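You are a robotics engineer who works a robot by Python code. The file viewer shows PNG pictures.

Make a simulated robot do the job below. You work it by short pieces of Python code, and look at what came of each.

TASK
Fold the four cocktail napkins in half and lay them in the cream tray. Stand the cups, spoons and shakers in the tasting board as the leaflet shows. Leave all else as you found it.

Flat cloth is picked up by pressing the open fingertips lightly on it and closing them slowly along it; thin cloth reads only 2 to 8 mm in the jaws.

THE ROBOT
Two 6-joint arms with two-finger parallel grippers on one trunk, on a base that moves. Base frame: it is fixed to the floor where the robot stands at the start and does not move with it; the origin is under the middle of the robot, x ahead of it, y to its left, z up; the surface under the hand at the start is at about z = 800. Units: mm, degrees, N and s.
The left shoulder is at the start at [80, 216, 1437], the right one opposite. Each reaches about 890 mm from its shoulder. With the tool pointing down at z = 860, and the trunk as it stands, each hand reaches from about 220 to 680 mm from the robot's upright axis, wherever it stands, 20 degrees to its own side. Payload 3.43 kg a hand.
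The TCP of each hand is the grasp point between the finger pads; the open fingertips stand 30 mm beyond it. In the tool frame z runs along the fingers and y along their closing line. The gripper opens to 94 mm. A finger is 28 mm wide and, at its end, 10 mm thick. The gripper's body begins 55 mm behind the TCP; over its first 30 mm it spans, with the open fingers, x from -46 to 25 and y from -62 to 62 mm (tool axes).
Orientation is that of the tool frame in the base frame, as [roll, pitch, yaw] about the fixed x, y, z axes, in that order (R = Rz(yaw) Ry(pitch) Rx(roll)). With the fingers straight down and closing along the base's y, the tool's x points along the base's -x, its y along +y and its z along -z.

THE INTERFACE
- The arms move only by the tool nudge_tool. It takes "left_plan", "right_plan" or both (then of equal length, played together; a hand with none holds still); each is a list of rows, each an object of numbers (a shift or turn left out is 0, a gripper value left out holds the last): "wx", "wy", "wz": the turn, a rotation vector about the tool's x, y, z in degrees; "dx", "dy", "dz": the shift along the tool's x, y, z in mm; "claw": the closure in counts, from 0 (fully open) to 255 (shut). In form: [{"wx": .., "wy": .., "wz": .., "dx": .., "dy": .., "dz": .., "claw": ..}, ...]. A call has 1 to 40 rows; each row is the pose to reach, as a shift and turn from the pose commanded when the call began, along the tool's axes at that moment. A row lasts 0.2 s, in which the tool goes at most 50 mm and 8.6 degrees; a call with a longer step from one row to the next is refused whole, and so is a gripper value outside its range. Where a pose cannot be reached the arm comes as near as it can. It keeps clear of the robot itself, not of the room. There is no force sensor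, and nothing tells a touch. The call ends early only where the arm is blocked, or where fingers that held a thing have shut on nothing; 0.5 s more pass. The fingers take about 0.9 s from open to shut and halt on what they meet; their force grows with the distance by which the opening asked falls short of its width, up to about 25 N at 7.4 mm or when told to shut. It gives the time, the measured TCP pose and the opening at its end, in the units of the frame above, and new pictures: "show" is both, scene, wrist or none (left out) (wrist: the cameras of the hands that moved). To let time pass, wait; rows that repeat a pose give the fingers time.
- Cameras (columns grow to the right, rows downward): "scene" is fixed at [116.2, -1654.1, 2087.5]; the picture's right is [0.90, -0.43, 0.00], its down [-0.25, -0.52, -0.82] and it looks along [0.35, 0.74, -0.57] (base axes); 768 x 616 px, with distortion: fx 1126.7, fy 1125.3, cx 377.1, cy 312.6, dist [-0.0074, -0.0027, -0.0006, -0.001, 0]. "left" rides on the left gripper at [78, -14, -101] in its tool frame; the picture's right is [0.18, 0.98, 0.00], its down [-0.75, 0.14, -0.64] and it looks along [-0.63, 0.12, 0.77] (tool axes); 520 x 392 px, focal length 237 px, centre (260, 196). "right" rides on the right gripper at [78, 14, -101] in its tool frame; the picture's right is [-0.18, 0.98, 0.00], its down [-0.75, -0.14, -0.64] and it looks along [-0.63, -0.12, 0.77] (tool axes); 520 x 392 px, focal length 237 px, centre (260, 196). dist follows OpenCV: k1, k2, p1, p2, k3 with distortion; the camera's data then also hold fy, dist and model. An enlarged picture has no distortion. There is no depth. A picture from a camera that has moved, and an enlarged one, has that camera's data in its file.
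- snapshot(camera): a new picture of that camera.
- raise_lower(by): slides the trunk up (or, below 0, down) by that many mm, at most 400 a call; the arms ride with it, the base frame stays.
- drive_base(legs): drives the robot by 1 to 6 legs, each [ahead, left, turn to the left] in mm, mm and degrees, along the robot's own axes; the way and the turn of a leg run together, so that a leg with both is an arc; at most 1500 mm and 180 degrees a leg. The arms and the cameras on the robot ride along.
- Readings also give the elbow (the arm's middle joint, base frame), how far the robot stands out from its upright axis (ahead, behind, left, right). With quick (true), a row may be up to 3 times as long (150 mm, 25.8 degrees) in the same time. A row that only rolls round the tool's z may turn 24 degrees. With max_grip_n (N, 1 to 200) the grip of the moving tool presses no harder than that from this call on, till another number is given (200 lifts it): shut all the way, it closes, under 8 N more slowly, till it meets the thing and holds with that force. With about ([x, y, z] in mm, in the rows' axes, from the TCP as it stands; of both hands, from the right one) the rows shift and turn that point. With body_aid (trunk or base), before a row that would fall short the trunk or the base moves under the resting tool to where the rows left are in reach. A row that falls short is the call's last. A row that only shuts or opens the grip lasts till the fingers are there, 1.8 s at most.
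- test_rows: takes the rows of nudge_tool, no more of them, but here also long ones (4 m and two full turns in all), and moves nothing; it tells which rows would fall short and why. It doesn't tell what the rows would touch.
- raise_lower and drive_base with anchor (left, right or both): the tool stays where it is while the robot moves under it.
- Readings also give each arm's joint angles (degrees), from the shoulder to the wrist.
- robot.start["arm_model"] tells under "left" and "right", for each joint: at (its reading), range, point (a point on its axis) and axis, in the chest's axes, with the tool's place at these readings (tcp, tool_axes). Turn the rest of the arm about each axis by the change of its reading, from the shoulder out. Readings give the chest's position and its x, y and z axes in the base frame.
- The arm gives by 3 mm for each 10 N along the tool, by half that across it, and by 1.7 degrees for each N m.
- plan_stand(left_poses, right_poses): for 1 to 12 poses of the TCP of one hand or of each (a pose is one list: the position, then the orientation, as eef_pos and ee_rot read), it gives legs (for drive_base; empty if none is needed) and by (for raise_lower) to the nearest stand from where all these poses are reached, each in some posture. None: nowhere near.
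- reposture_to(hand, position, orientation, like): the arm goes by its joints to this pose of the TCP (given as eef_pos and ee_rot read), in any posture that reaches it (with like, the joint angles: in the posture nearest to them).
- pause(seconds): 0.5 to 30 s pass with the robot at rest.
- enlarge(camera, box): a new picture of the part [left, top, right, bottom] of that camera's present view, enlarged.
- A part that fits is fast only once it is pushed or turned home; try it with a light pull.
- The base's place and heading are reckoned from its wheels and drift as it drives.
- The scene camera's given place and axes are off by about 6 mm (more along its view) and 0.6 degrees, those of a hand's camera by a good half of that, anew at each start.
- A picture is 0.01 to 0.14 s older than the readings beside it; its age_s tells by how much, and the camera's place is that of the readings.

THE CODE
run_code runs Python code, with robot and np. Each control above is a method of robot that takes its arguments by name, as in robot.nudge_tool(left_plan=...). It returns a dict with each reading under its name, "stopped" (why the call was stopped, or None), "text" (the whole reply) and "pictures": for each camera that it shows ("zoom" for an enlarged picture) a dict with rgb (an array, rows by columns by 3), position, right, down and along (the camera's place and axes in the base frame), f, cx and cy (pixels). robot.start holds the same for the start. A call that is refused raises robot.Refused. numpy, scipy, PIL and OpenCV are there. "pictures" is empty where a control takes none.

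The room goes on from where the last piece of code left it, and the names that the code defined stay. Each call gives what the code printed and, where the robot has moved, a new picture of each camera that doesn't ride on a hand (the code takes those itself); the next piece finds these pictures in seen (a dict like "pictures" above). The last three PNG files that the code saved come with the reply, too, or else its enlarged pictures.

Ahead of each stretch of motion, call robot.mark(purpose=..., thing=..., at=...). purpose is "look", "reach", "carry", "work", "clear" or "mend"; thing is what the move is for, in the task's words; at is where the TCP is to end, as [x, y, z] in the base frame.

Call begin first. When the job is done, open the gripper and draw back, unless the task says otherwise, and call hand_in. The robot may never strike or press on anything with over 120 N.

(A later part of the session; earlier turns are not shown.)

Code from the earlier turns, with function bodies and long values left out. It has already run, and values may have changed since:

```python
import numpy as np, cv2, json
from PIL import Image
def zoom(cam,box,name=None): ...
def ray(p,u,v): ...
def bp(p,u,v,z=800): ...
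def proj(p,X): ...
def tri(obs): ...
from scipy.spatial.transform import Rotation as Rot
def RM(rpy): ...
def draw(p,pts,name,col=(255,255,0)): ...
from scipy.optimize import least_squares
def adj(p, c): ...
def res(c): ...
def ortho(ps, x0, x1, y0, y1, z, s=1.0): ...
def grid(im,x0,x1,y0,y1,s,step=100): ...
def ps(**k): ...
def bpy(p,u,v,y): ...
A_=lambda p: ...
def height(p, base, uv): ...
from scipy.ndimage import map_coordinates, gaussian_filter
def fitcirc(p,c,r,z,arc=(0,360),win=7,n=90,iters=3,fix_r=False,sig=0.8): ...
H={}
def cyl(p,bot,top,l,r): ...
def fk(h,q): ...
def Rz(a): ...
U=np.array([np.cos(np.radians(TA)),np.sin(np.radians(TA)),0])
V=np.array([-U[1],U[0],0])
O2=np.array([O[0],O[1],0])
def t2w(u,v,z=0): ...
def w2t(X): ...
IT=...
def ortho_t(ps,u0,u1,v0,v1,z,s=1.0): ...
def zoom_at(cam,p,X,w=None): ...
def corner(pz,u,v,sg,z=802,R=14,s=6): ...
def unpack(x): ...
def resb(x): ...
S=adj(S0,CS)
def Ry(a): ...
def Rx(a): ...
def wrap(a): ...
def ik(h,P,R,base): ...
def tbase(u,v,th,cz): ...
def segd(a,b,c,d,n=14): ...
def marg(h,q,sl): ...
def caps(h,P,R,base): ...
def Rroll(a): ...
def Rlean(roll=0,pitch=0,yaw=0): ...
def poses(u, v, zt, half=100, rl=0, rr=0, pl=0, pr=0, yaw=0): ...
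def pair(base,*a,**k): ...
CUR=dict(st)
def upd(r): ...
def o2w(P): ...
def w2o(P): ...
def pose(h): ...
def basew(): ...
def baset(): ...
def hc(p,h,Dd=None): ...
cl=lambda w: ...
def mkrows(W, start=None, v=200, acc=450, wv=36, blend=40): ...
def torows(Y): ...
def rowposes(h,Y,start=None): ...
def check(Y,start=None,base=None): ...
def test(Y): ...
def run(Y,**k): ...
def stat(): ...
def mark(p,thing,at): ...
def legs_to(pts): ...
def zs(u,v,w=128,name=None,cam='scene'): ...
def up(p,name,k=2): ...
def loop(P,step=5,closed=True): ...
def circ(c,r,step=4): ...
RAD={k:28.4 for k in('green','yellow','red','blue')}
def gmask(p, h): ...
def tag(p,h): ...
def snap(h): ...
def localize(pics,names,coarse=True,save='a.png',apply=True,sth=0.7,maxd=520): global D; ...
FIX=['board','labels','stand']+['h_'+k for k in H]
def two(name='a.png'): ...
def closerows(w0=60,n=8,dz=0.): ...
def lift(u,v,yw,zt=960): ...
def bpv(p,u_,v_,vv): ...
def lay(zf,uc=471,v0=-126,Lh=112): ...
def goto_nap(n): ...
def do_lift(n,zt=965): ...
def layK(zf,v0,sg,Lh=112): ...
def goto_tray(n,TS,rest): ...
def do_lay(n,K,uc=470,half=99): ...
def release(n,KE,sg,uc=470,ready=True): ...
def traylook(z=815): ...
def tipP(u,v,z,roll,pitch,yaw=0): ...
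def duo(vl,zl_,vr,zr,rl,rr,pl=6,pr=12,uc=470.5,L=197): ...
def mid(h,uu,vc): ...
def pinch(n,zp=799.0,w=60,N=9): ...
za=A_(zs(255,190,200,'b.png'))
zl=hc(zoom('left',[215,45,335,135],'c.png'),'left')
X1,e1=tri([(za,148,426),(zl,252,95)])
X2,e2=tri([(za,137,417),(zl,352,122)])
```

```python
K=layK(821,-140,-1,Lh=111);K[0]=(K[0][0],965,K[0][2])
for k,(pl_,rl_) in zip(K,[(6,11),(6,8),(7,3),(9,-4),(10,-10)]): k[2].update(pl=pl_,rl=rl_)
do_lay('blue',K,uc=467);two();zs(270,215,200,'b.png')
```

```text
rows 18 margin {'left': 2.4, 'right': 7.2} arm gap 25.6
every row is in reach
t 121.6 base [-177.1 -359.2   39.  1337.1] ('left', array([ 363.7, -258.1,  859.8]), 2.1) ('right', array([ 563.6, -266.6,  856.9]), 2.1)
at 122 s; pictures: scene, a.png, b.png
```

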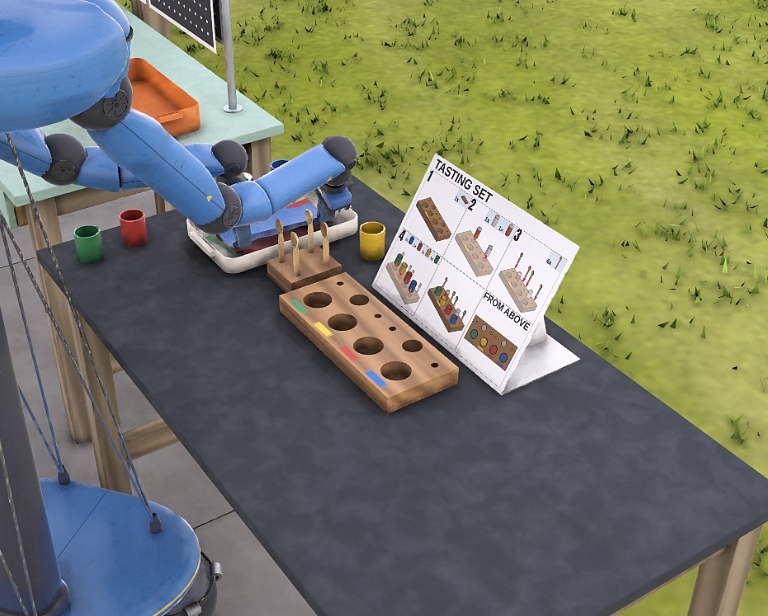

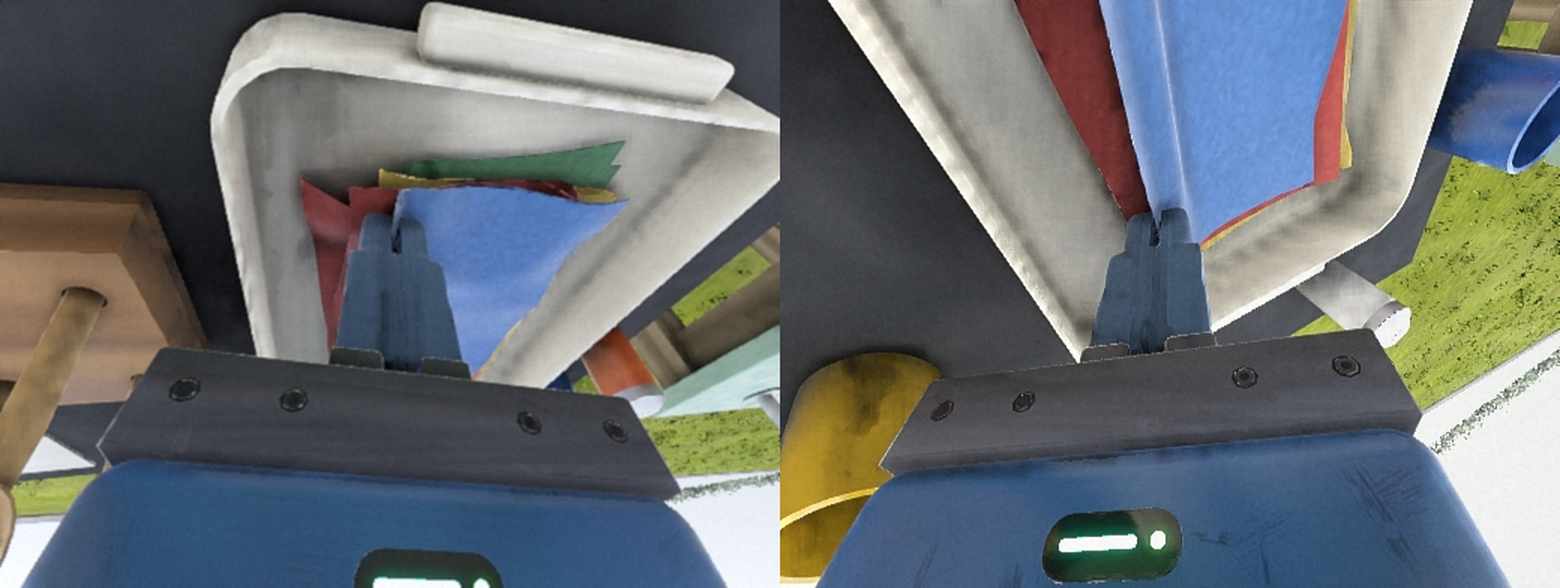

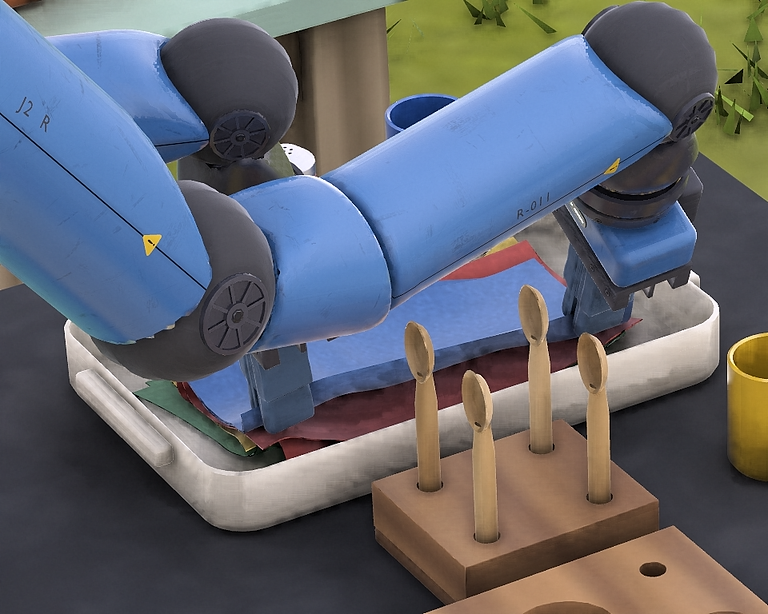

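```python
TT={k:w2t(IT[k]) for k in IT};HT={k:w2t(H[k]) for k in H}
ZTB=799.5;ZBT=ZTB+37.4;ZFL=ZTB+9.6
DIM={'cup':(27.2,64),'shaker':(18.2,78.3),'spoon':(10.5,131)}
KIND={**{k:'cup' for k in('green','yellow','red','blue')},'salt':'shaker','paprika':'shaker',**{k:'spoon' for k in 'ABCD'}}
POS={k:np.array([TT[k][0],TT[k][1],ZFL if KIND[k]=='spoon' else ZTB]) for k in TT}
def sd_box(P,lo,hi):
    c=(np.array(lo)+hi)/2;q=abs(P-c)-(np.array(hi)-c);return np.linalg.norm(np.maximum(q,0),axis=1)+np.minimum(q.max(1),0)
def sd_cyl(P,c,r,h):
    q=np.stack([np.linalg.norm(P[:,:2]-c[:2],axis=1)-r,abs(P[:,2]-c[2]-h/2)-h/2],1);return np.linalg.norm(np.maximum(q,0),axis=1)+np.minimum(q.max(1),0)
def env(P,skip=()):
    d={'table':sd_box(P,[0,-1400,700],[760,0,ZTB]),'tray':np.minimum(sd_box(P,[300,-313,790],[634,-99,836]),sd_box(P,[290,-262,815],[643,-152,834])),'board':sd_box(P,[329,-858,790],[487,-476,ZBT]),'stand':sd_box(P,[372,-453,790],[492,-350,ZBT]),'mint':sd_box(P,[-80,235,700],[760,1200,830])}
    a=np.arctan(.52);Q=P-[535,0,800];Q=np.stack([Q[:,0]*np.cos(a)-Q[:,2]*np.sin(a),Q[:,1],Q[:,0]*np.sin(a)+Q[:,2]*np.cos(a)],1)
    d['leaflet']=np.minimum(sd_box(Q,[-3,-925,0],[5,-499,320]),sd_box(P,[535,-925,790],[730,-499,805]))
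    for k in POS:
        if KIND[k]=='spoon': d[k]=np.minimum(sd_cyl(P,POS[k],6.2,95),np.maximum(sd_cyl(P,POS[k]+[0,0,93],10.5,38),abs(P[:,0]-POS[k][0])-7))
        else: d[k]=sd_cyl(P,POS[k],*DIM[KIND[k]])
    return {k:v for k,v in d.items() if k not in skip}
def boxpts(x,y,z,s=7):
    g=[np.linspace(a,b,max(2,int(abs(b-a)/s)+1)) for a,b in(x,y,z)];return np.stack(np.meshgrid(*g),-1).reshape(-1,3)
BODY=boxpts((-25,25),(-62,62),(-100,-55),12);BODY=np.vstack([BODY,boxpts((-46,-25),(-62,62),(-110,-55),12)])
def handpts(h,P,R,w,base):
    f=[boxpts((-14,14),(s*w/2,s*(w/2+10)),(0,30)) for s in(-1,1)]+[boxpts((-15,15),(s*w/2,s*(w/2+19)),(-55,0)) for s in(-1,1)]
    Q=np.vstack(f+[BODY])@R.T+P;r=np.zeros(len(Q));q,sl,el,wr,sh=ik(h,P,R,base);t=np.linspace(0,1,14)[:,None]
    cam=P+R@[89,-16 if h=='left' else 16,-115]
    for a,b,rr in[(sh,el,58),(el,wr,42),(wr,P-R[:,2]*125,45),(cam,cam,28)]:
        Q=np.vstack([Q,a+(b-a)*t]);r=np.r_[r,np.full(14,rr)]
    return np.stack([(Q-O2)@U,(Q-O2)@V,Q[:,2]],1),r
def clear(h,P,R,w,base=None,skip=()):
    Q,r=handpts(h,P,R,w,base or basew());return {k:(v-r).min() for k,v in env(Q,skip).items()}
def near(d,n=3): return [(k,round(float(v),1)) for k,v in sorted(d.items(),key=lambda x:x[1])[:n]]
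GR={'shaker':dict(t=40,g=10,h=58.5,w=56),'cup':dict(t=30,g=12,h=55.5,w=74),'spoon':dict(t=40,g=16,h=58,w=30)}
def gp(kind,base_uvz,yaw,back=0,up=0,t=None):
    G=GR[kind];R=Rlean(0,t or G['t'],yaw);return t2w(base_uvz[0],base_uvz[1],base_uvz[2]+G['h']+up)-(G['g']+back)*R[:,2],R
YAW={'salt':27,'paprika':40,'blue':36,'green':60,'red':50,'yellow':8,'A':0,'B':0,'C':0,'D':0}
DEST={'salt':'salt','paprika':'paprika','B':'s4','A':'s3','D':'s2','C':'s1','yellow':'yellow','blue':'blue','red':'red','green':'green'}
b=basew();b[3]=1285;keep={k:v.copy() for k,v in POS.items()}
for k,hn in DEST.items():
    kd=KIND[k];P,R=gp(kd,POS[k],YAW[k]);q,sl=ik('right',P,R,b)[:2];print(k,'pick',q,round(sl),near(clear('right',P,R,GR[kd]['w'],b)))
    POS[k]=np.r_[HT[hn][:2],ZFL];P,R=gp(kd,POS[k],0);q,sl=ik('right',P,R,b)[:2];print('    put',q,round(sl),near(clear('right',P,R,GR[kd]['w']-8,b)))
POS=keep
```

```text
salt pick [ 11.4  48.7  38.6  -0.6 -47.4   0.9] 18 [('salt', 9.8), ('tray', 25.1), ('table', 34.2)]
    put [ 82.4  10.6 103.6  26.4 -83.6 -39.1] 204 [('salt', 5.8), ('board', 6.4), ('table', 43.8)]
paprika pick [ -4.1  20.9  87.1  -2.1 -68.    3.2] 139 [('tray', 7.5), ('paprika', 9.8), ('table', 34.2)]
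    put [ 57.8  -4.  121.   12.2 -78.8 -17. ] 283 [('paprika', 5.8), ('board', 6.4), ('table', 43.8)]
B pick [ 28.6 -15.9 132.6  -6.8 -77.3   9.5] 340 [('B', 7.0), ('stand', 10.5), ('A', 11.0)]
    put [ 89.1  18.2  93.7  29.7 -84.4 -45.7] 164 [('B', 3.8), ('board', 10.5), ('salt', 21.9)]
A pick [ 15.1 -12.9 130.2 -15.3 -80.2  21.5] 328 [('A', 7.0), ('stand', 10.5), ('tray', 37.1)]
    put [ 75.4   4.1 112.7  22.6 -83.3 -32.2] 244 [('A', 3.8), ('board', 10.5), ('salt', 17.0)]
D pick [ 30.8  -4.6 122.4  -5.4 -78.1   7.4] 289 [('D', 7.0), ('stand', 10.5), ('C', 11.0)]
    put [ 68.5  -0.1 117.6  18.7 -81.8 -26.2] 266 [('D', 3.8), ('board', 10.5), ('A', 11.0)]
C pick [ 20.1  -2.4 120.1 -12.3 -79.5  17. ] 279 [('C', 7.0), ('stand', 10.5), ('tray', 36.4)]
    put [ 44.9  -6.8 124.6   3.9 -78.   -5.3] 300 [('C', 3.8), ('board', 10.5), ('paprika', 21.9)]
yellow pick [ 31.4  21.7  89.5   0.2 -81.2  -0.4] 148 [('yellow', 9.8), ('table', 32.9), ('leaflet', 36.6)]
    put [ 68.5  -5.2 126.2  14.3 -94.2 -25.1] 308 [('board', 5.1), ('yellow', 5.8), ('paprika', 28.6)]
blue pick [  1.2  44.5  50.3  -1.  -64.9   2. ] 37 [('blue', 9.8), ('tray', 12.7), ('table', 32.9)]
    put [ 90.6  12.8 104.4  23.2 -96.9 -44.6] 207 [('board', 5.1), ('blue', 5.8), ('salt', 28.6)]
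red pick [-32.7   0.6 118.1 -10.7 -90.4  18.9] 269 [('red', 9.8), ('green', 27.1), ('table', 32.9)]
    put [ 81.5   3.  117.1  19.9 -96.6 -36. ] 264 [('board', 5.1), ('red', 5.8), ('yellow', 11.5)]
green pick [-48.   -5.6 124.7 -13.1 -91.8  23.4] 300 [('green', 9.8), ('table', 32.9), ('tray', 159.1)]
    put [ 51.3 -10.5 131.2   6.1 -91.3 -10.5] 333 [('board', 5.1), ('green', 5.8), ('yellow', 11.5)]
at 122 s; pictures: none, as the robot has not moved
```

```python
v,z,k=K[-1];k2=dict(k);k2.update(rl=-4,rr=-18)
a=poses(467,v-10,z+3,half=99,**k);b=poses(467,v-13,z+48,half=99,**k2)
Lm=(t2w(250,-190,975),Rlean(3,16,12));Lp=(t2w(-60,100,1005),Rlean(0,25,50))
Rm=(t2w(585,-225,950),Rlean(-6,22,10));Rp=gp('shaker',POS['salt'],YAW['salt'],back=75,up=52)
W={'left':[(*a[0],26),(*b[0],30),(*Lm,40),(*Lp,60)],'right':[(*a[1],26),(*b[1],30),(*Rm,45),(*Rp,56)]}
Y=mkrows(W,v=[25,80,170,200],acc=350,blend=[3,20,50,20]);check(Y);t=test(Y)
def pathclear(h,Y,skip=(),held=None):
    m={}
    for (P,R),y in zip(rowposes(h,Y[h]),Y[h]):
        d=clear(h,P,R,max(94*(1-y[6]/255),held[1] if held else 0),skip=skip)
        if held:
            Q=held[0]@R.T+P;Q=np.stack([(Q-O2)@U,(Q-O2)@V,Q[:,2]],1);d.update({'held-'+k:v.min() for k,v in env(Q,skip).items()})
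        for k,v in d.items(): m[k]=min(m.get(k,999),v)
    print(h,near(m,5));return m
pathclear('left',Y);pathclear('right',Y)
if 'every row' in t:
    mark('clear','blue napkin',Rp[0]);run(Y);stat();traylook(825)
```

```text
rows 22 margin {'left': -2.2, 'right': 21.0} arm gap 23.0
left hand would fall short: row 14, 15, 16, 17, 20, 21, 22 (row 14: joint 5 at its end (1 is at the shoulder); short by 39.0 mm and 4.0 degrees; the last pose is in reach with the trunk moved by 50.0 mm; with body_aid the robot looks for a place from which the rows are in reach)
left [('tray', -9.0), ('A', 19.3), ('table', 27.5), ('stand', 58.0), ('C', 64.0)]
right [('tray', -13.3), ('table', 23.2), ('yellow', 25.2), ('C', 29.2), ('stand', 56.9)]
at 122 s; pictures: scene
```

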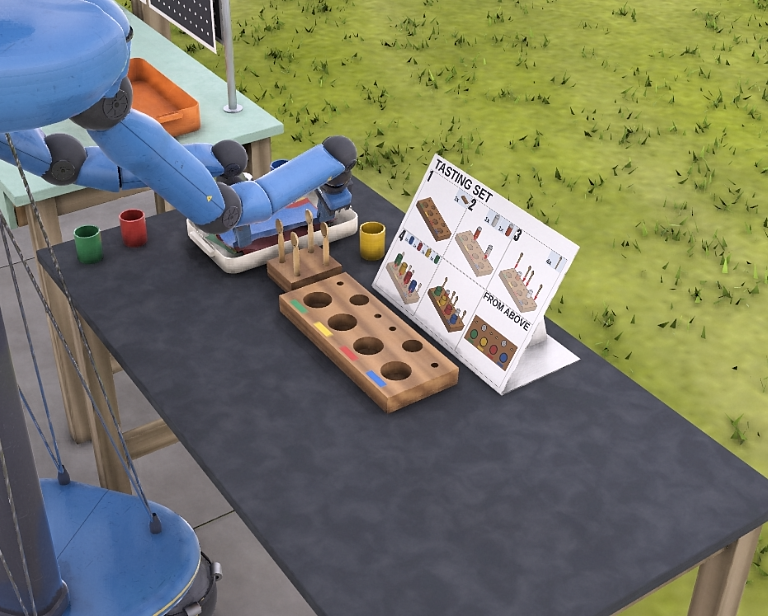

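```python
Lm=(t2w(260,-190,960),Rlean(3,22,10));Lp=(t2w(-30,110,1000),Rlean(0,42,48))
W['left']=[(*a[0],26),(*b[0],30),(*Lm,40),(*Lp,60)]
Y=mkrows(W,v=[25,80,170,200],acc=350,blend=[3,20,50,20]);check(Y);t=test(Y);pathclear('left',Y,skip=['tray'])
if 'every row' in t:
    mark('clear','blue napkin',Rp[0]);run(Y);stat();traylook(825)
```

```text
rows 21 margin {'left': 0.5, 'right': 20.8} arm gap 22.9
every row is in reach
left [('A', 19.1), ('table', 27.5), ('stand', 57.6), ('C', 64.0), ('red', 70.2)]
t 126.7 base [-177.1 -359.2   39.  1337.1] ('left', array([-30.9, 109.2, 999.2]), 59.6) ('right', array([ 637.9, -155.3,  975.4]), 55.2)
at 127 s; pictures: scene, a.png, b.png, c.png
```

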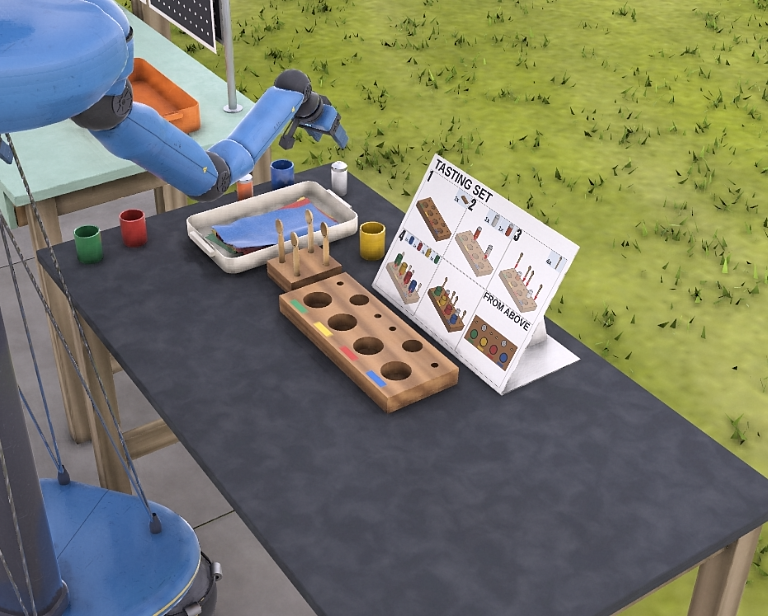

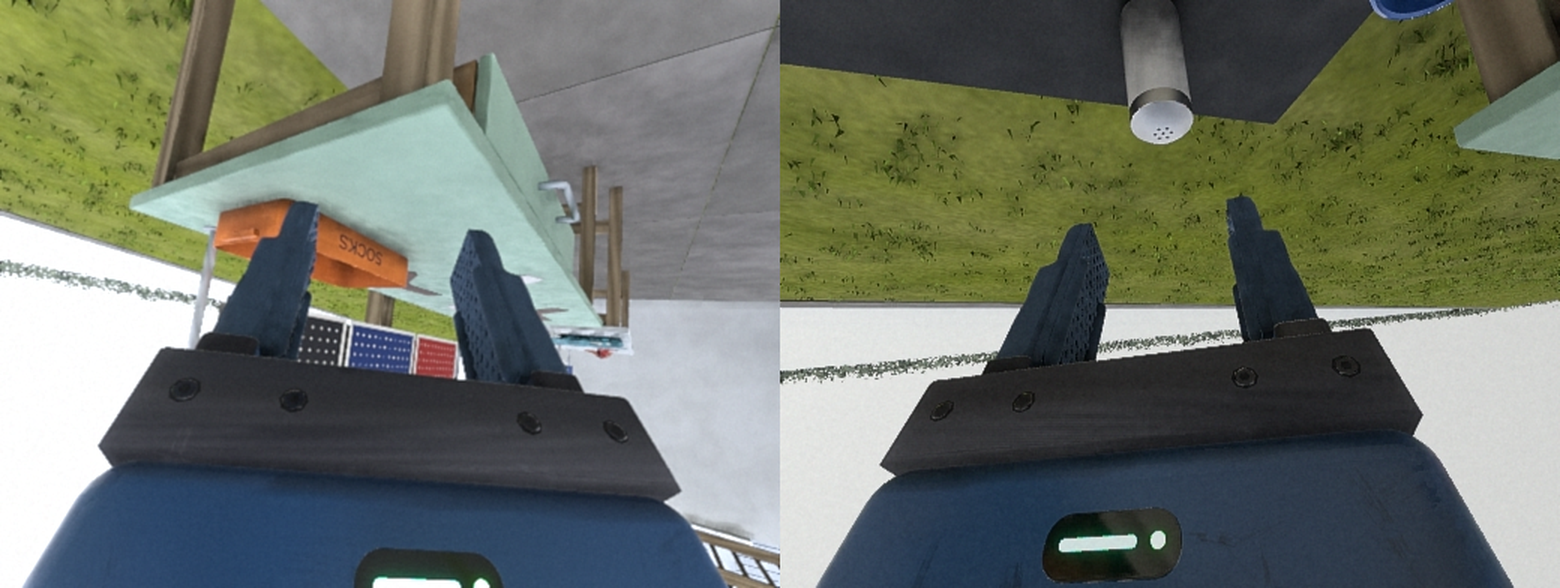

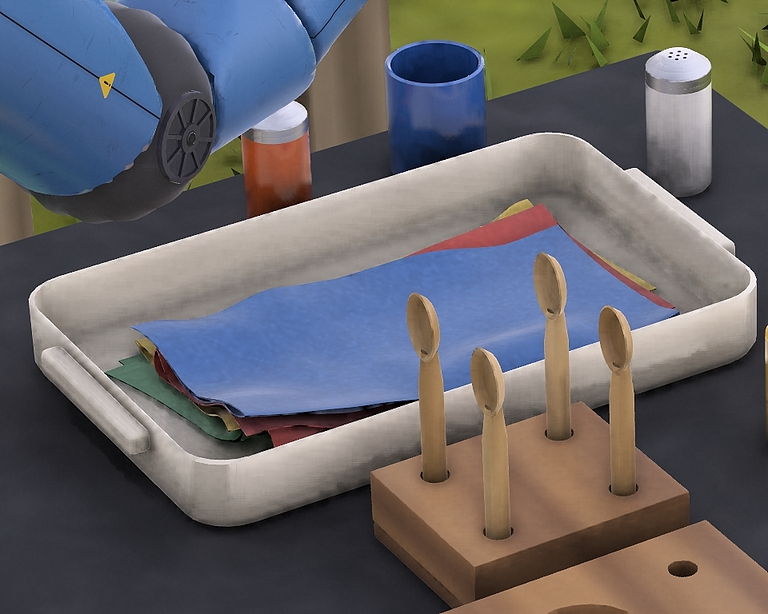

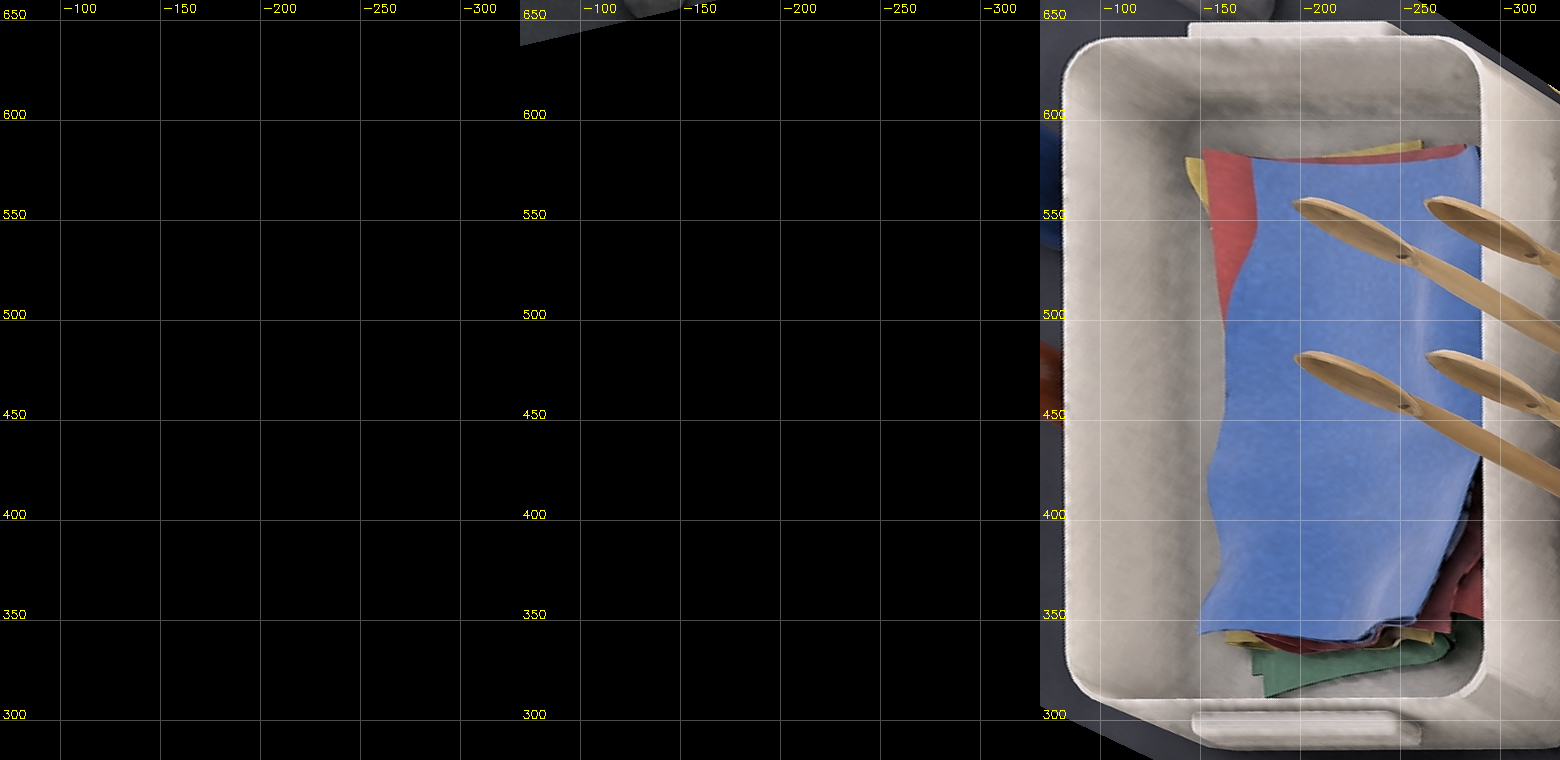

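```python
pl=hc(robot.snapshot(camera='left')['pictures']['left'],'left')
for a,b in[((283,127),(131/1.5,203/1.5)),((11,205),(449/1.5,81/1.5))]:
    X,e=tri([(S,*a),(pl,*b)]);print(w2t(X),np.round(e,1))
zs(232,235,64,'a.png');zs(315,218,80,'b.png');zs(50,200,100,'c.png')
```

```text
[760.6 271.  785.2] [0.4 0.4]
[ 26.8 244.1 789.3] [2.3 2.3]
at 127 s; pictures: a.png, b.png, c.png
```

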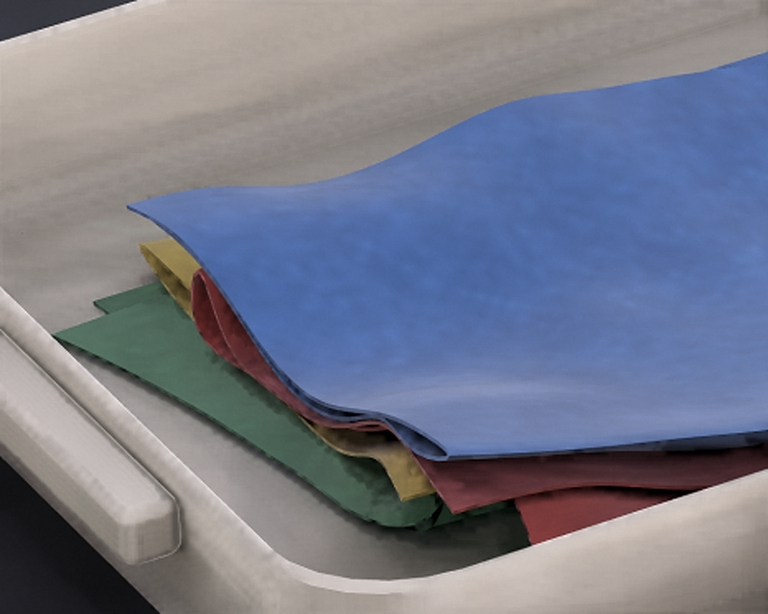

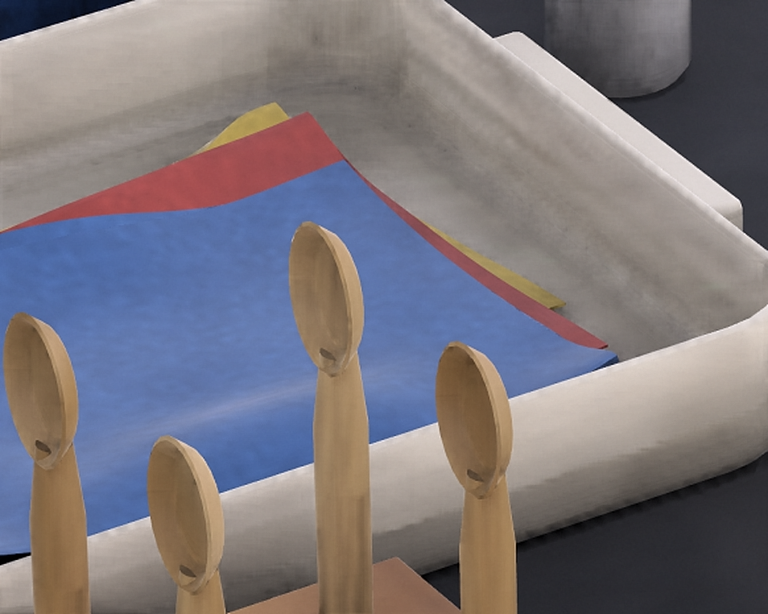

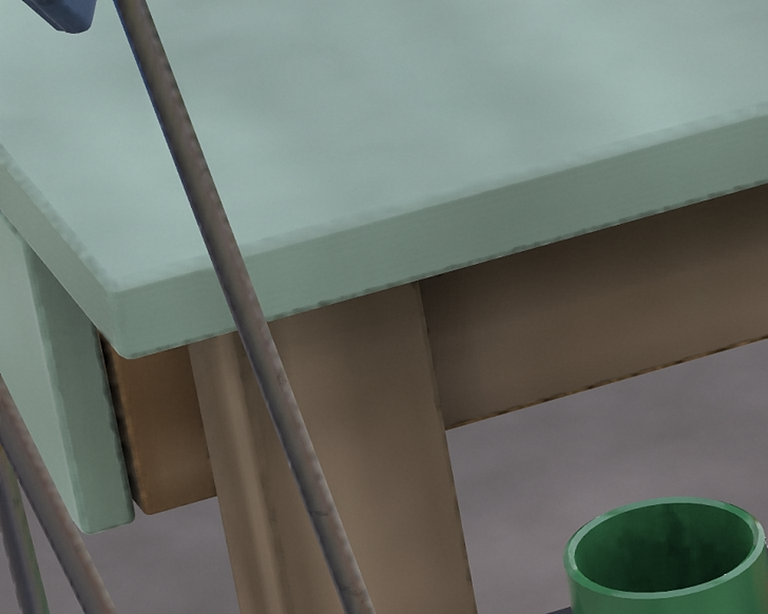

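```python
mark('reach','salt shaker',gp('shaker',POS['salt'],YAW['salt'],back=75)[0])
upd(robot.raise_lower(by=-52));stat()
def hcr(p): return hc(p,'right')
def cylpts(c,r,zs,n=60):
    th=np.linspace(0,2*np.pi,n,endpoint=False);return np.vstack([np.stack([c[0]+r*np.cos(th),c[1]+r*np.sin(th),np.full(n,z)],1) for z in zs])
def dots(p,pts,name=None,col=(255,0,255)):
    im=p['rgb'].copy()
    for q in proj(p,pts):
        if abs(q).max()<5000: cv2.circle(im,(int(round(q[0]*16)),int(round(q[1]*16))),12,col,-1,cv2.LINE_AA,4)
    if name: Image.fromarray(im).save(name)
    return im
p=hcr(robot.snapshot(camera='right')['pictures']['right']);c=t2w(*POS['salt'])
z=hcr(zoom_at('right',p,c+[0,0,40],190));dots(z,cylpts(c,18.2,[ZTB,ZTB+64,ZTB+71]),'a.png')
z=A_(zs(320,160,128));P,R=pose('right');w=CUR['right_gripper_width']/2
dots(z,np.vstack([cylpts(c,18.2,[ZTB,ZTB+64,ZTB+71]),[P+R@[x,y,zz] for x in(-14,14) for y in(-w-10,w) for zz in(30,20,10)]]),'b.png');None
```

```text
t 127.9 base [-177.3 -359.3   39.  1285.4] ('left', array([-30.2, 109.7, 947.9]), 59.6) ('right', array([ 638. , -155.3,  923.3]), 55.2)
at 128 s; pictures: scene, a.png, b.png
```

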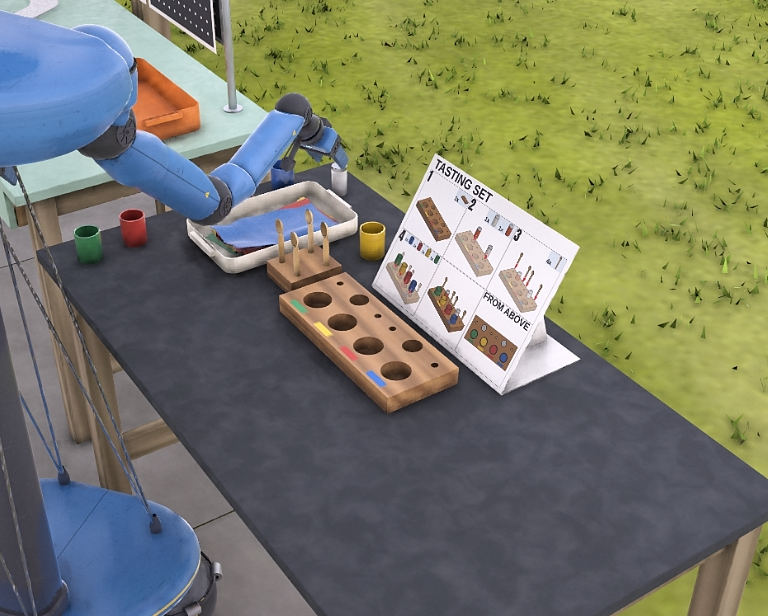

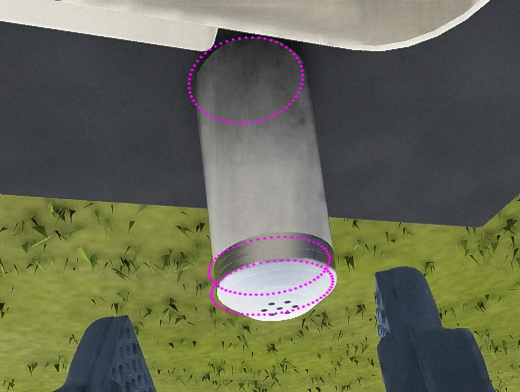

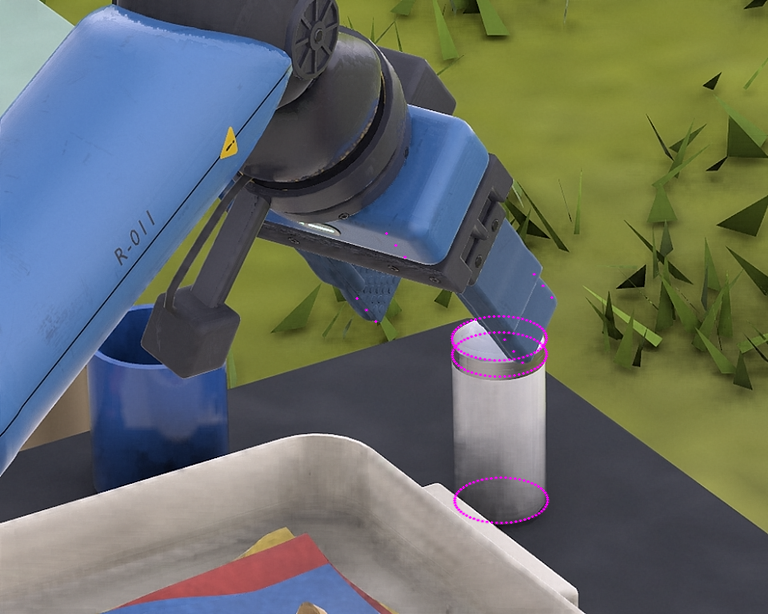

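```python
HELD={}
def grasp(k,off=(0,0),force=15,thing=None):
    kd=KIND[k];c=POS[k]+[off[0],off[1],0];P,R=gp(kd,c,YAW[k]);w=GR[kd]['w']
    Y=mkrows({'right':[(P-12*R[:,2],R,w),(P,R,w)]},v=[110,45],blend=5,acc=300);pathclear('right',Y)
    Yr=np.vstack([Y['right'],np.r_[Y['right'][-1][:6],255]])
    mark('reach',thing or k,P);run({'right':Yr},max_grip_n=force);stat()
    P,R=pose('right');b=t2w(*c);b=b-R[:,1]*((b-P)@R[:,1])
    HELD.update(k=k,b=R.T@(b-P),ax=R.T@np.array([0,0,1.]));print(HELD)
def heldw():
    P,R=pose('right');return P+R@HELD['b'],R@HELD['ax']
def ring(c,ax,r,hs,n=60):
    e1=np.cross(ax,[0,1,0]);e1/=np.linalg.norm(e1);e2=np.cross(ax,e1);th=np.linspace(0,2*np.pi,n,endpoint=False)
    return np.vstack([c+ax*h+r*(np.cos(th)[:,None]*e1+np.sin(th)[:,None]*e2) for h in hs])
grasp('salt',(-.6,1.2),thing='salt shaker')
c,ax=heldw();p=hcr(robot.snapshot(camera='right')['pictures']['right'])
z=hcr(zoom_at('right',p,c+[0,0,35],240));dots(z,ring(c,ax,18.2,[0,64]),'a.png')
z=A_(zs(330,170,128));dots(z,ring(c,ax,18.2,[0,64]),'b.png');None
```

```text
right [('salt', 8.5), ('tray', 25.0), ('table', 34.2), ('blue', 43.3), ('A', 84.3)]
t 131.0 base [-177.  -359.3   39.  1285.4] ('left', array([-30.1, 109.7, 947.5]), 59.6) ('right', array([ 680.1, -131.5,  865.2]), 36.9)
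{'k': 'salt', 'b': array([37.8,  0. , 54.1]), 'ax': array([-0.6,  0. , -0.8])}
at 131 s; pictures: scene, a.png, b.png
```

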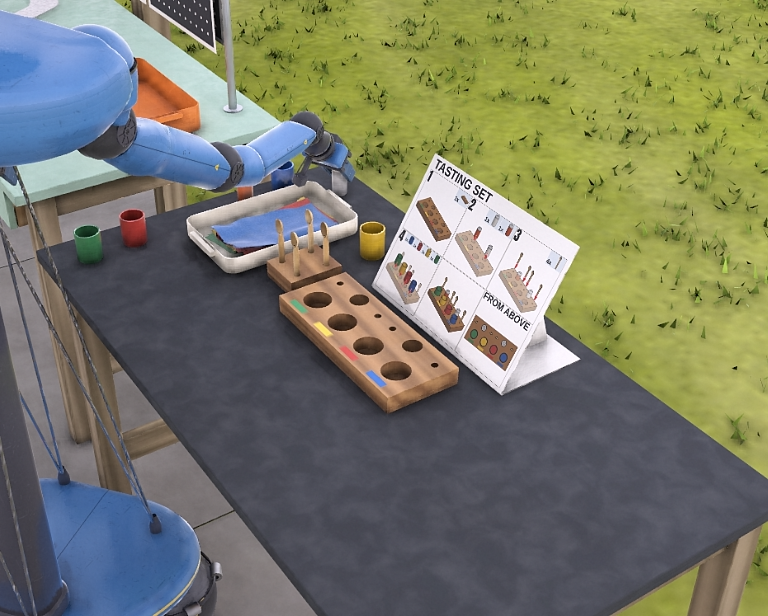

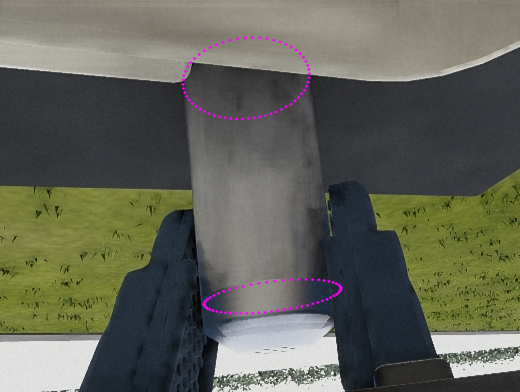

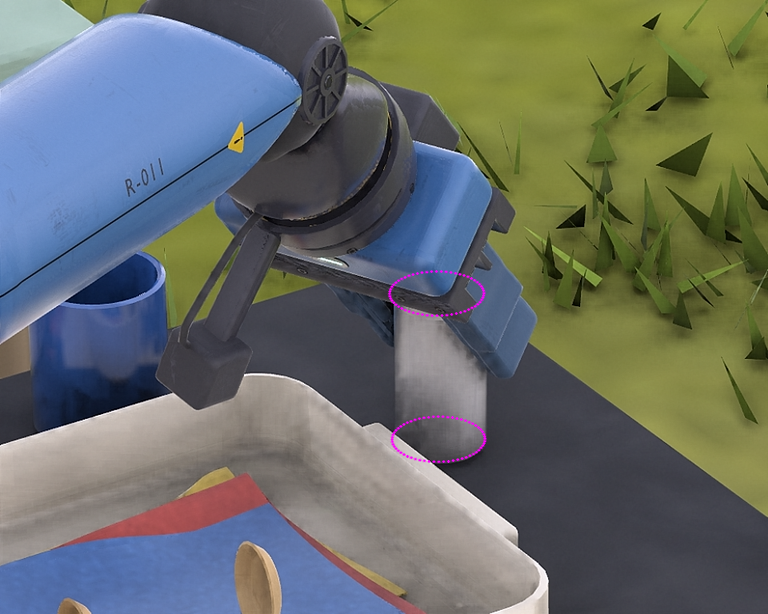

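```python
def hp(uvz,R): return t2w(*uvz)-R@HELD['b'],R
def Rheld(yaw):
    # tool orientation with the held part upright and the fingers at this yaw
    R=Rlean(0,GR[KIND[HELD['k']]]['t'],yaw);a=R@HELD['ax'];v=np.cross(a,[0,0,1.]);return Rot.from_rotvec(v).as_matrix()@R
def heldpts():
    r,h=DIM[KIND[HELD['k']]];r=6 if KIND[HELD['k']]=='spoon' else r
    return ring(HELD['b'],HELD['ax'],r,np.linspace(0,h,8),16),CUR['right_gripper_width']
HOFF=np.zeros(2)
def carry(hole,vias,up=45,hov=7,thing=None,go=True,vup=70):
    k=HELD['k'];c,ax=heldw();c=w2t(c);R0_=pose('right')[1];t=np.r_[HT[hole][:2]+HOFF,ZBT+hov]
    W=[(*hp(c+[0,0,up],R0_),0)]+[(*hp(v[:3],Rheld(v[3])),0) for v in vias]+[(*hp(t+[0,0,32],Rheld(0)),0),(*hp(t,Rheld(0)),0)]
    n=len(vias);Y=mkrows({'right':W},v=[vup]+[215]*(n+1)+[70],blend=[min(up-34,25) if KIND[k]=='spoon' else 25]+[110]*n+[22,0],acc=380);check(Y);pathclear('right',Y,skip=[k],held=heldpts());tx=test(Y)
    if go and 'every row' in tx:
        mark('carry',thing or k,W[-1][0]);run(Y);stat()
    return Y
Y=carry('salt',[(640,-190,935,22),(480,-400,975,10),(445,-600,940,3)],go=False)
```

```text
rows 23 margin {'right': 7.1} arm gap 315.2
right [('held-board', 7.0), ('held-table', 9.2), ('held-D', 24.5), ('held-tray', 28.7), ('held-C', 29.9)]
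every row is in reach
at 131 s; pictures: scene
```

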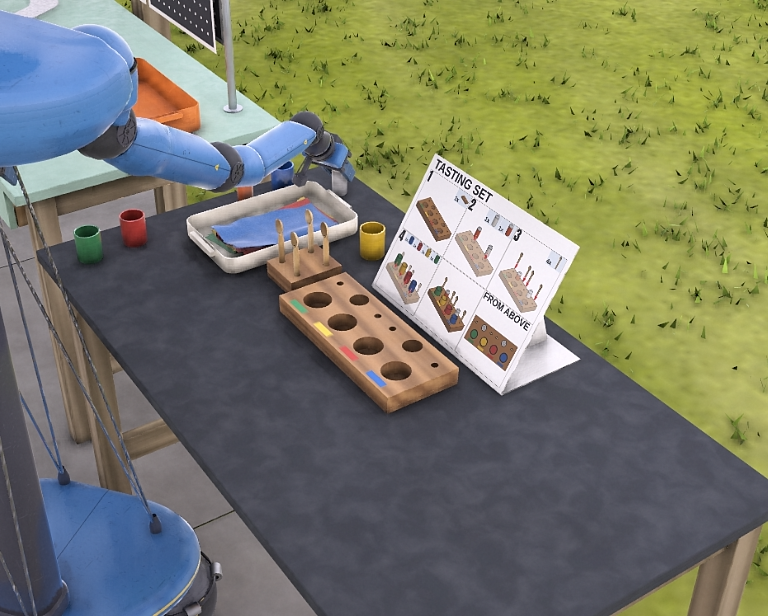

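```python
Y=carry('salt',[(640,-190,935,22),(480,-400,978,10),(445,-600,940,3)],thing='salt shaker')
def views(hole,r,wh=150):
    c,ax=heldw();p=hcr(robot.snapshot(camera='right')['pictures']['right'])
    zh=hcr(zoom_at('right',p,(c+H[hole])/2,wh));zs_=A_(zs(*proj(S,c+[0,0,15]),128))
    return zh,zs_
zh,zsc=views('salt',18.2);c,ax=heldw()
Image.fromarray(zh['rgb']).resize((1040,784),Image.LANCZOS).save('a.png');Image.fromarray(zsc['rgb']).save('b.png')
localize([snap('right')],FIX,apply=False,save='c.png')
```

```text
rows 23 margin {'right': 7.1} arm gap 315.2
right [('held-board', 7.0), ('held-table', 9.3), ('held-D', 26.6), ('held-tray', 28.7), ('held-C', 32.0)]
every row is in reach
t 136.0 base [-177.1 -359.6   39.  1285.4] ('left', array([-30.2, 109.5, 947.6]), 59.6) ('right', array([ 451.2, -758. ,  912.7]), 36.9)
fix (u,v,deg) [-2.06, -0.74, -0.31] pts [142] med px 0.21
at 136 s; pictures: scene, a.png, b.png, c.png
```

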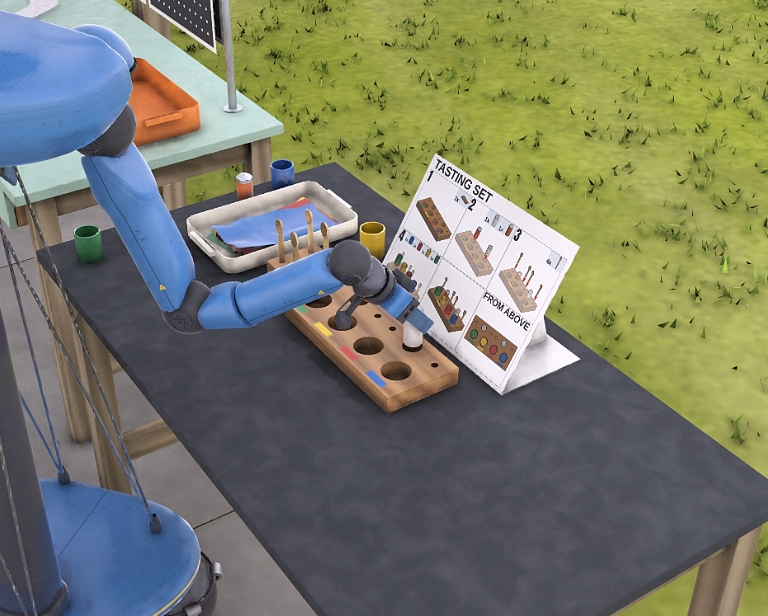

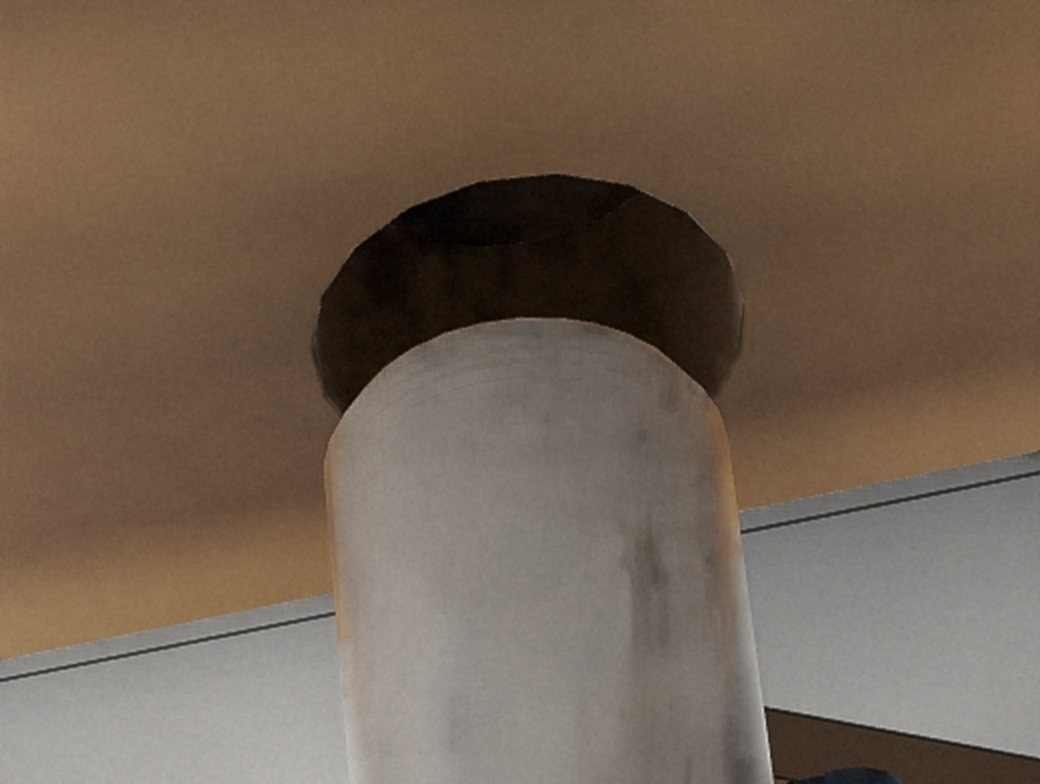

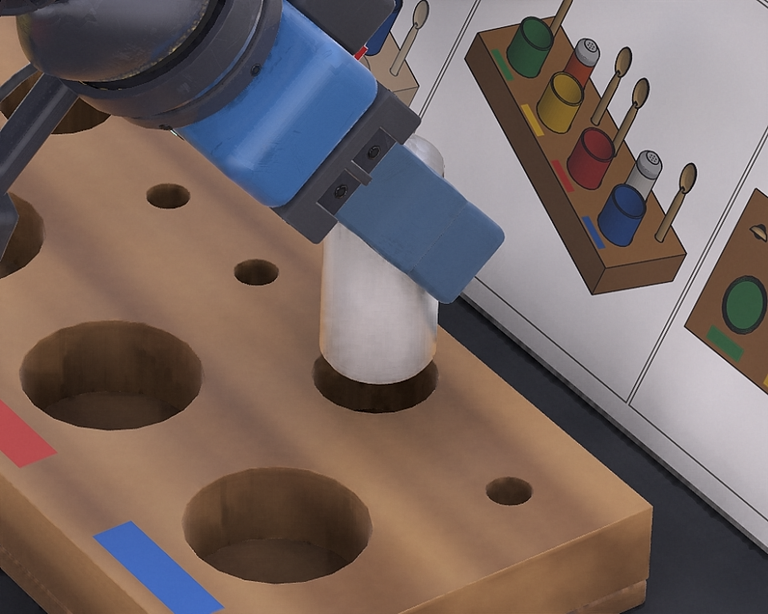

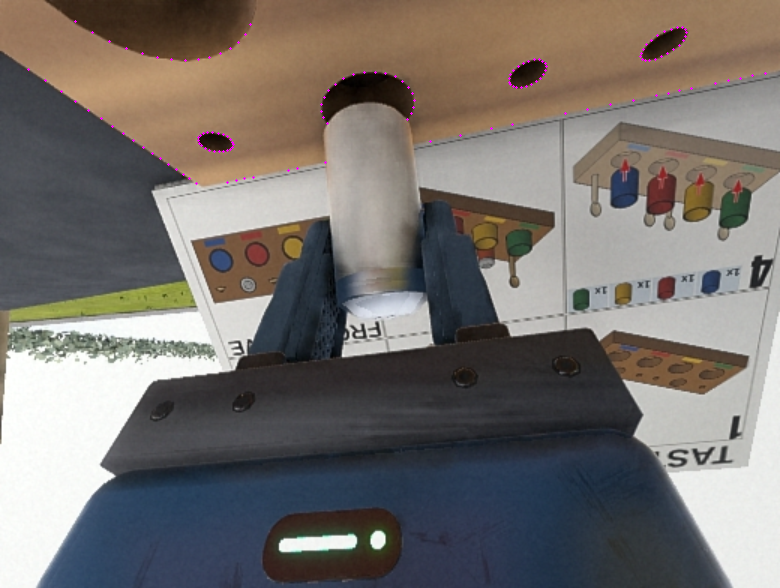

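```python
ZH=H['salt'][2]
def sil(p,c,ax,r,hs,rng=4.5):
    # axis plane of a cylinder seen in picture p: returns lateral direction, offsets at heights, radius, edge points
    o=np.array(p['position']);img=gaussian_filter(p['rgb'].astype(float),(1,1,0));n=np.cross(ax,c-o);n/=np.linalg.norm(n)
    def edge(h,s,sg):
        q=c+ax*h+n*s;return q
    ss=np.arange(-r-rng-3,r+rng+3,.05);G=[]
    for h in hs:
        uv=proj(p,c+ax*h+n*ss[:,None]);Vv=np.stack([map_coordinates(img[...,k],[uv[:,1],uv[:,0]],order=3,mode='nearest') for k in range(3)],-1)
        G.append(np.linalg.norm(np.gradient(Vv,axis=0),axis=1)/.05)
    G=np.array(G);dist=np.linalg.norm(np.cross(c-o,ax));ra=r/np.sqrt(1-(r/dist)**2);Gs=np.sqrt(gaussian_filter(G,(0,4)));best=(-1,)
    hs=np.array(hs,float);ii=np.arange(len(hs))
    for s0 in np.arange(-rng,rng,.1):
        for sl in np.arange(-.06,.061,.01):
            for dr in(-.3,0,.3):
                m=s0+sl*(hs-hs.mean());sc=Gs[ii,np.round((m-ra-dr-ss[0])/.05).astype(int)].sum()+Gs[ii,np.round((m+ra+dr-ss[0])/.05).astype(int)].sum()
                if sc>best[0]: best=(sc,s0,sl,dr)
    _,s0,sl,dr=best;E=[]
    for i,h in enumerate(hs):
        for sg in(-1,1):
            e=s0+sl*(h-hs.mean())+sg*(ra+dr);m=np.where(abs(ss-e)<.7)[0];j=m[G[i,m].argmax()];E.append((h,sg,ss[j],G[i,j]))
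    E=np.array(E);f=lambda x:np.r_[(x[0]+x[1]*E[:,0]+E[:,1]*x[2]-E[:,2])*np.sqrt(np.minimum(E[:,3],40)/40),x[1]*3]
    x=least_squares(f,[s0-sl*hs.mean(),sl,ra+dr],loss='cauchy',f_scale=.15).x
    return n,x,x[2]*r/ra,proj(p,c+ax*E[:,:1]+n*E[:,2:3])
def align(hole,r,hs_h,hs_s,wh=150,rng=4.5,dz=None):
    c,ax=heldw();zh,zsc=views(hole,r,wh);A=[];b=[];T=[];ims=[]
    for p,hs in((zh,hs_h),(zsc,hs_s)):
        o=np.array(p['position']);d=o-H[hole];a0=np.degrees(np.arctan2(d[1],d[0]));Rr=RAD[hole];px=p['f']/np.linalg.norm(d)
        zpl=ZBT if p is zh else ZH
        hc_,_,e,Eh=fitcirc(p,H[hole],Rr,zpl,arc=(a0-85,a0+85),win=min(rng,Rr*.6)*px,fix_r=True,iters=5)
        n,x,rr,Es=sil(p,c,ax,r,hs,rng)
        # the plane through the camera and the axis: lateral miss of the hole centre
        h0=(hc_-c)@ax;pa=c+ax*h0+n*(x[0]+x[1]*0);miss=(hc_-pa)@n
        A.append(n[:2]);b.append(miss);T.append(np.degrees(x[1])+np.degrees(np.arcsin(ax@n)))
        print(' hole at',w2t(hc_)[:2]-HT[hole][:2],'fit',round(e,2),'dia',round(2*rr,2),'axis off',round(x[0],2),'tilt',round(np.degrees(x[1]),1),'miss',round(miss,2))
        im=p['rgb'].copy()
        for q in np.vstack([Eh,Es]): cv2.circle(im,(int(round(q[0]*16)),int(round(q[1]*16))),14,(255,0,255),-1,cv2.LINE_AA,4)
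        ims.append(cv2.resize(im,(int(im.shape[1]*614/im.shape[0]),614)))
    Image.fromarray(np.hstack(ims)).save('a.png')
    d=np.r_[np.linalg.solve(np.array(A),b),0];tl=np.r_[np.linalg.solve(np.array(A),np.radians(T)),0]+[ax[0],ax[1],0]
    print('shift (u,v)',round(d@U,2),round(d@V,2),'lean deg (u,v)',round(np.degrees(tl@U),1),round(np.degrees(tl@V),1),'foot over board',round(c[2]-ZBT,1));return d,tl
d,tl=align('salt',18.2,np.arange(6,36,1.5),np.arange(5,30,1.))
```

```text
hole at [1.6 1. ] fit 0.07 dia 36.32 axis off 0.05 tilt -0.8 miss 1.56
 hole at [0.  0.2] fit 0.09 dia 36.09 axis off 1.69 tilt -0.3 miss 0.47
shift (u,v) 0.51 1.5 lean deg (u,v) -0.2 -0.9 foot over board 10.1
at 136 s; pictures: a.png
```

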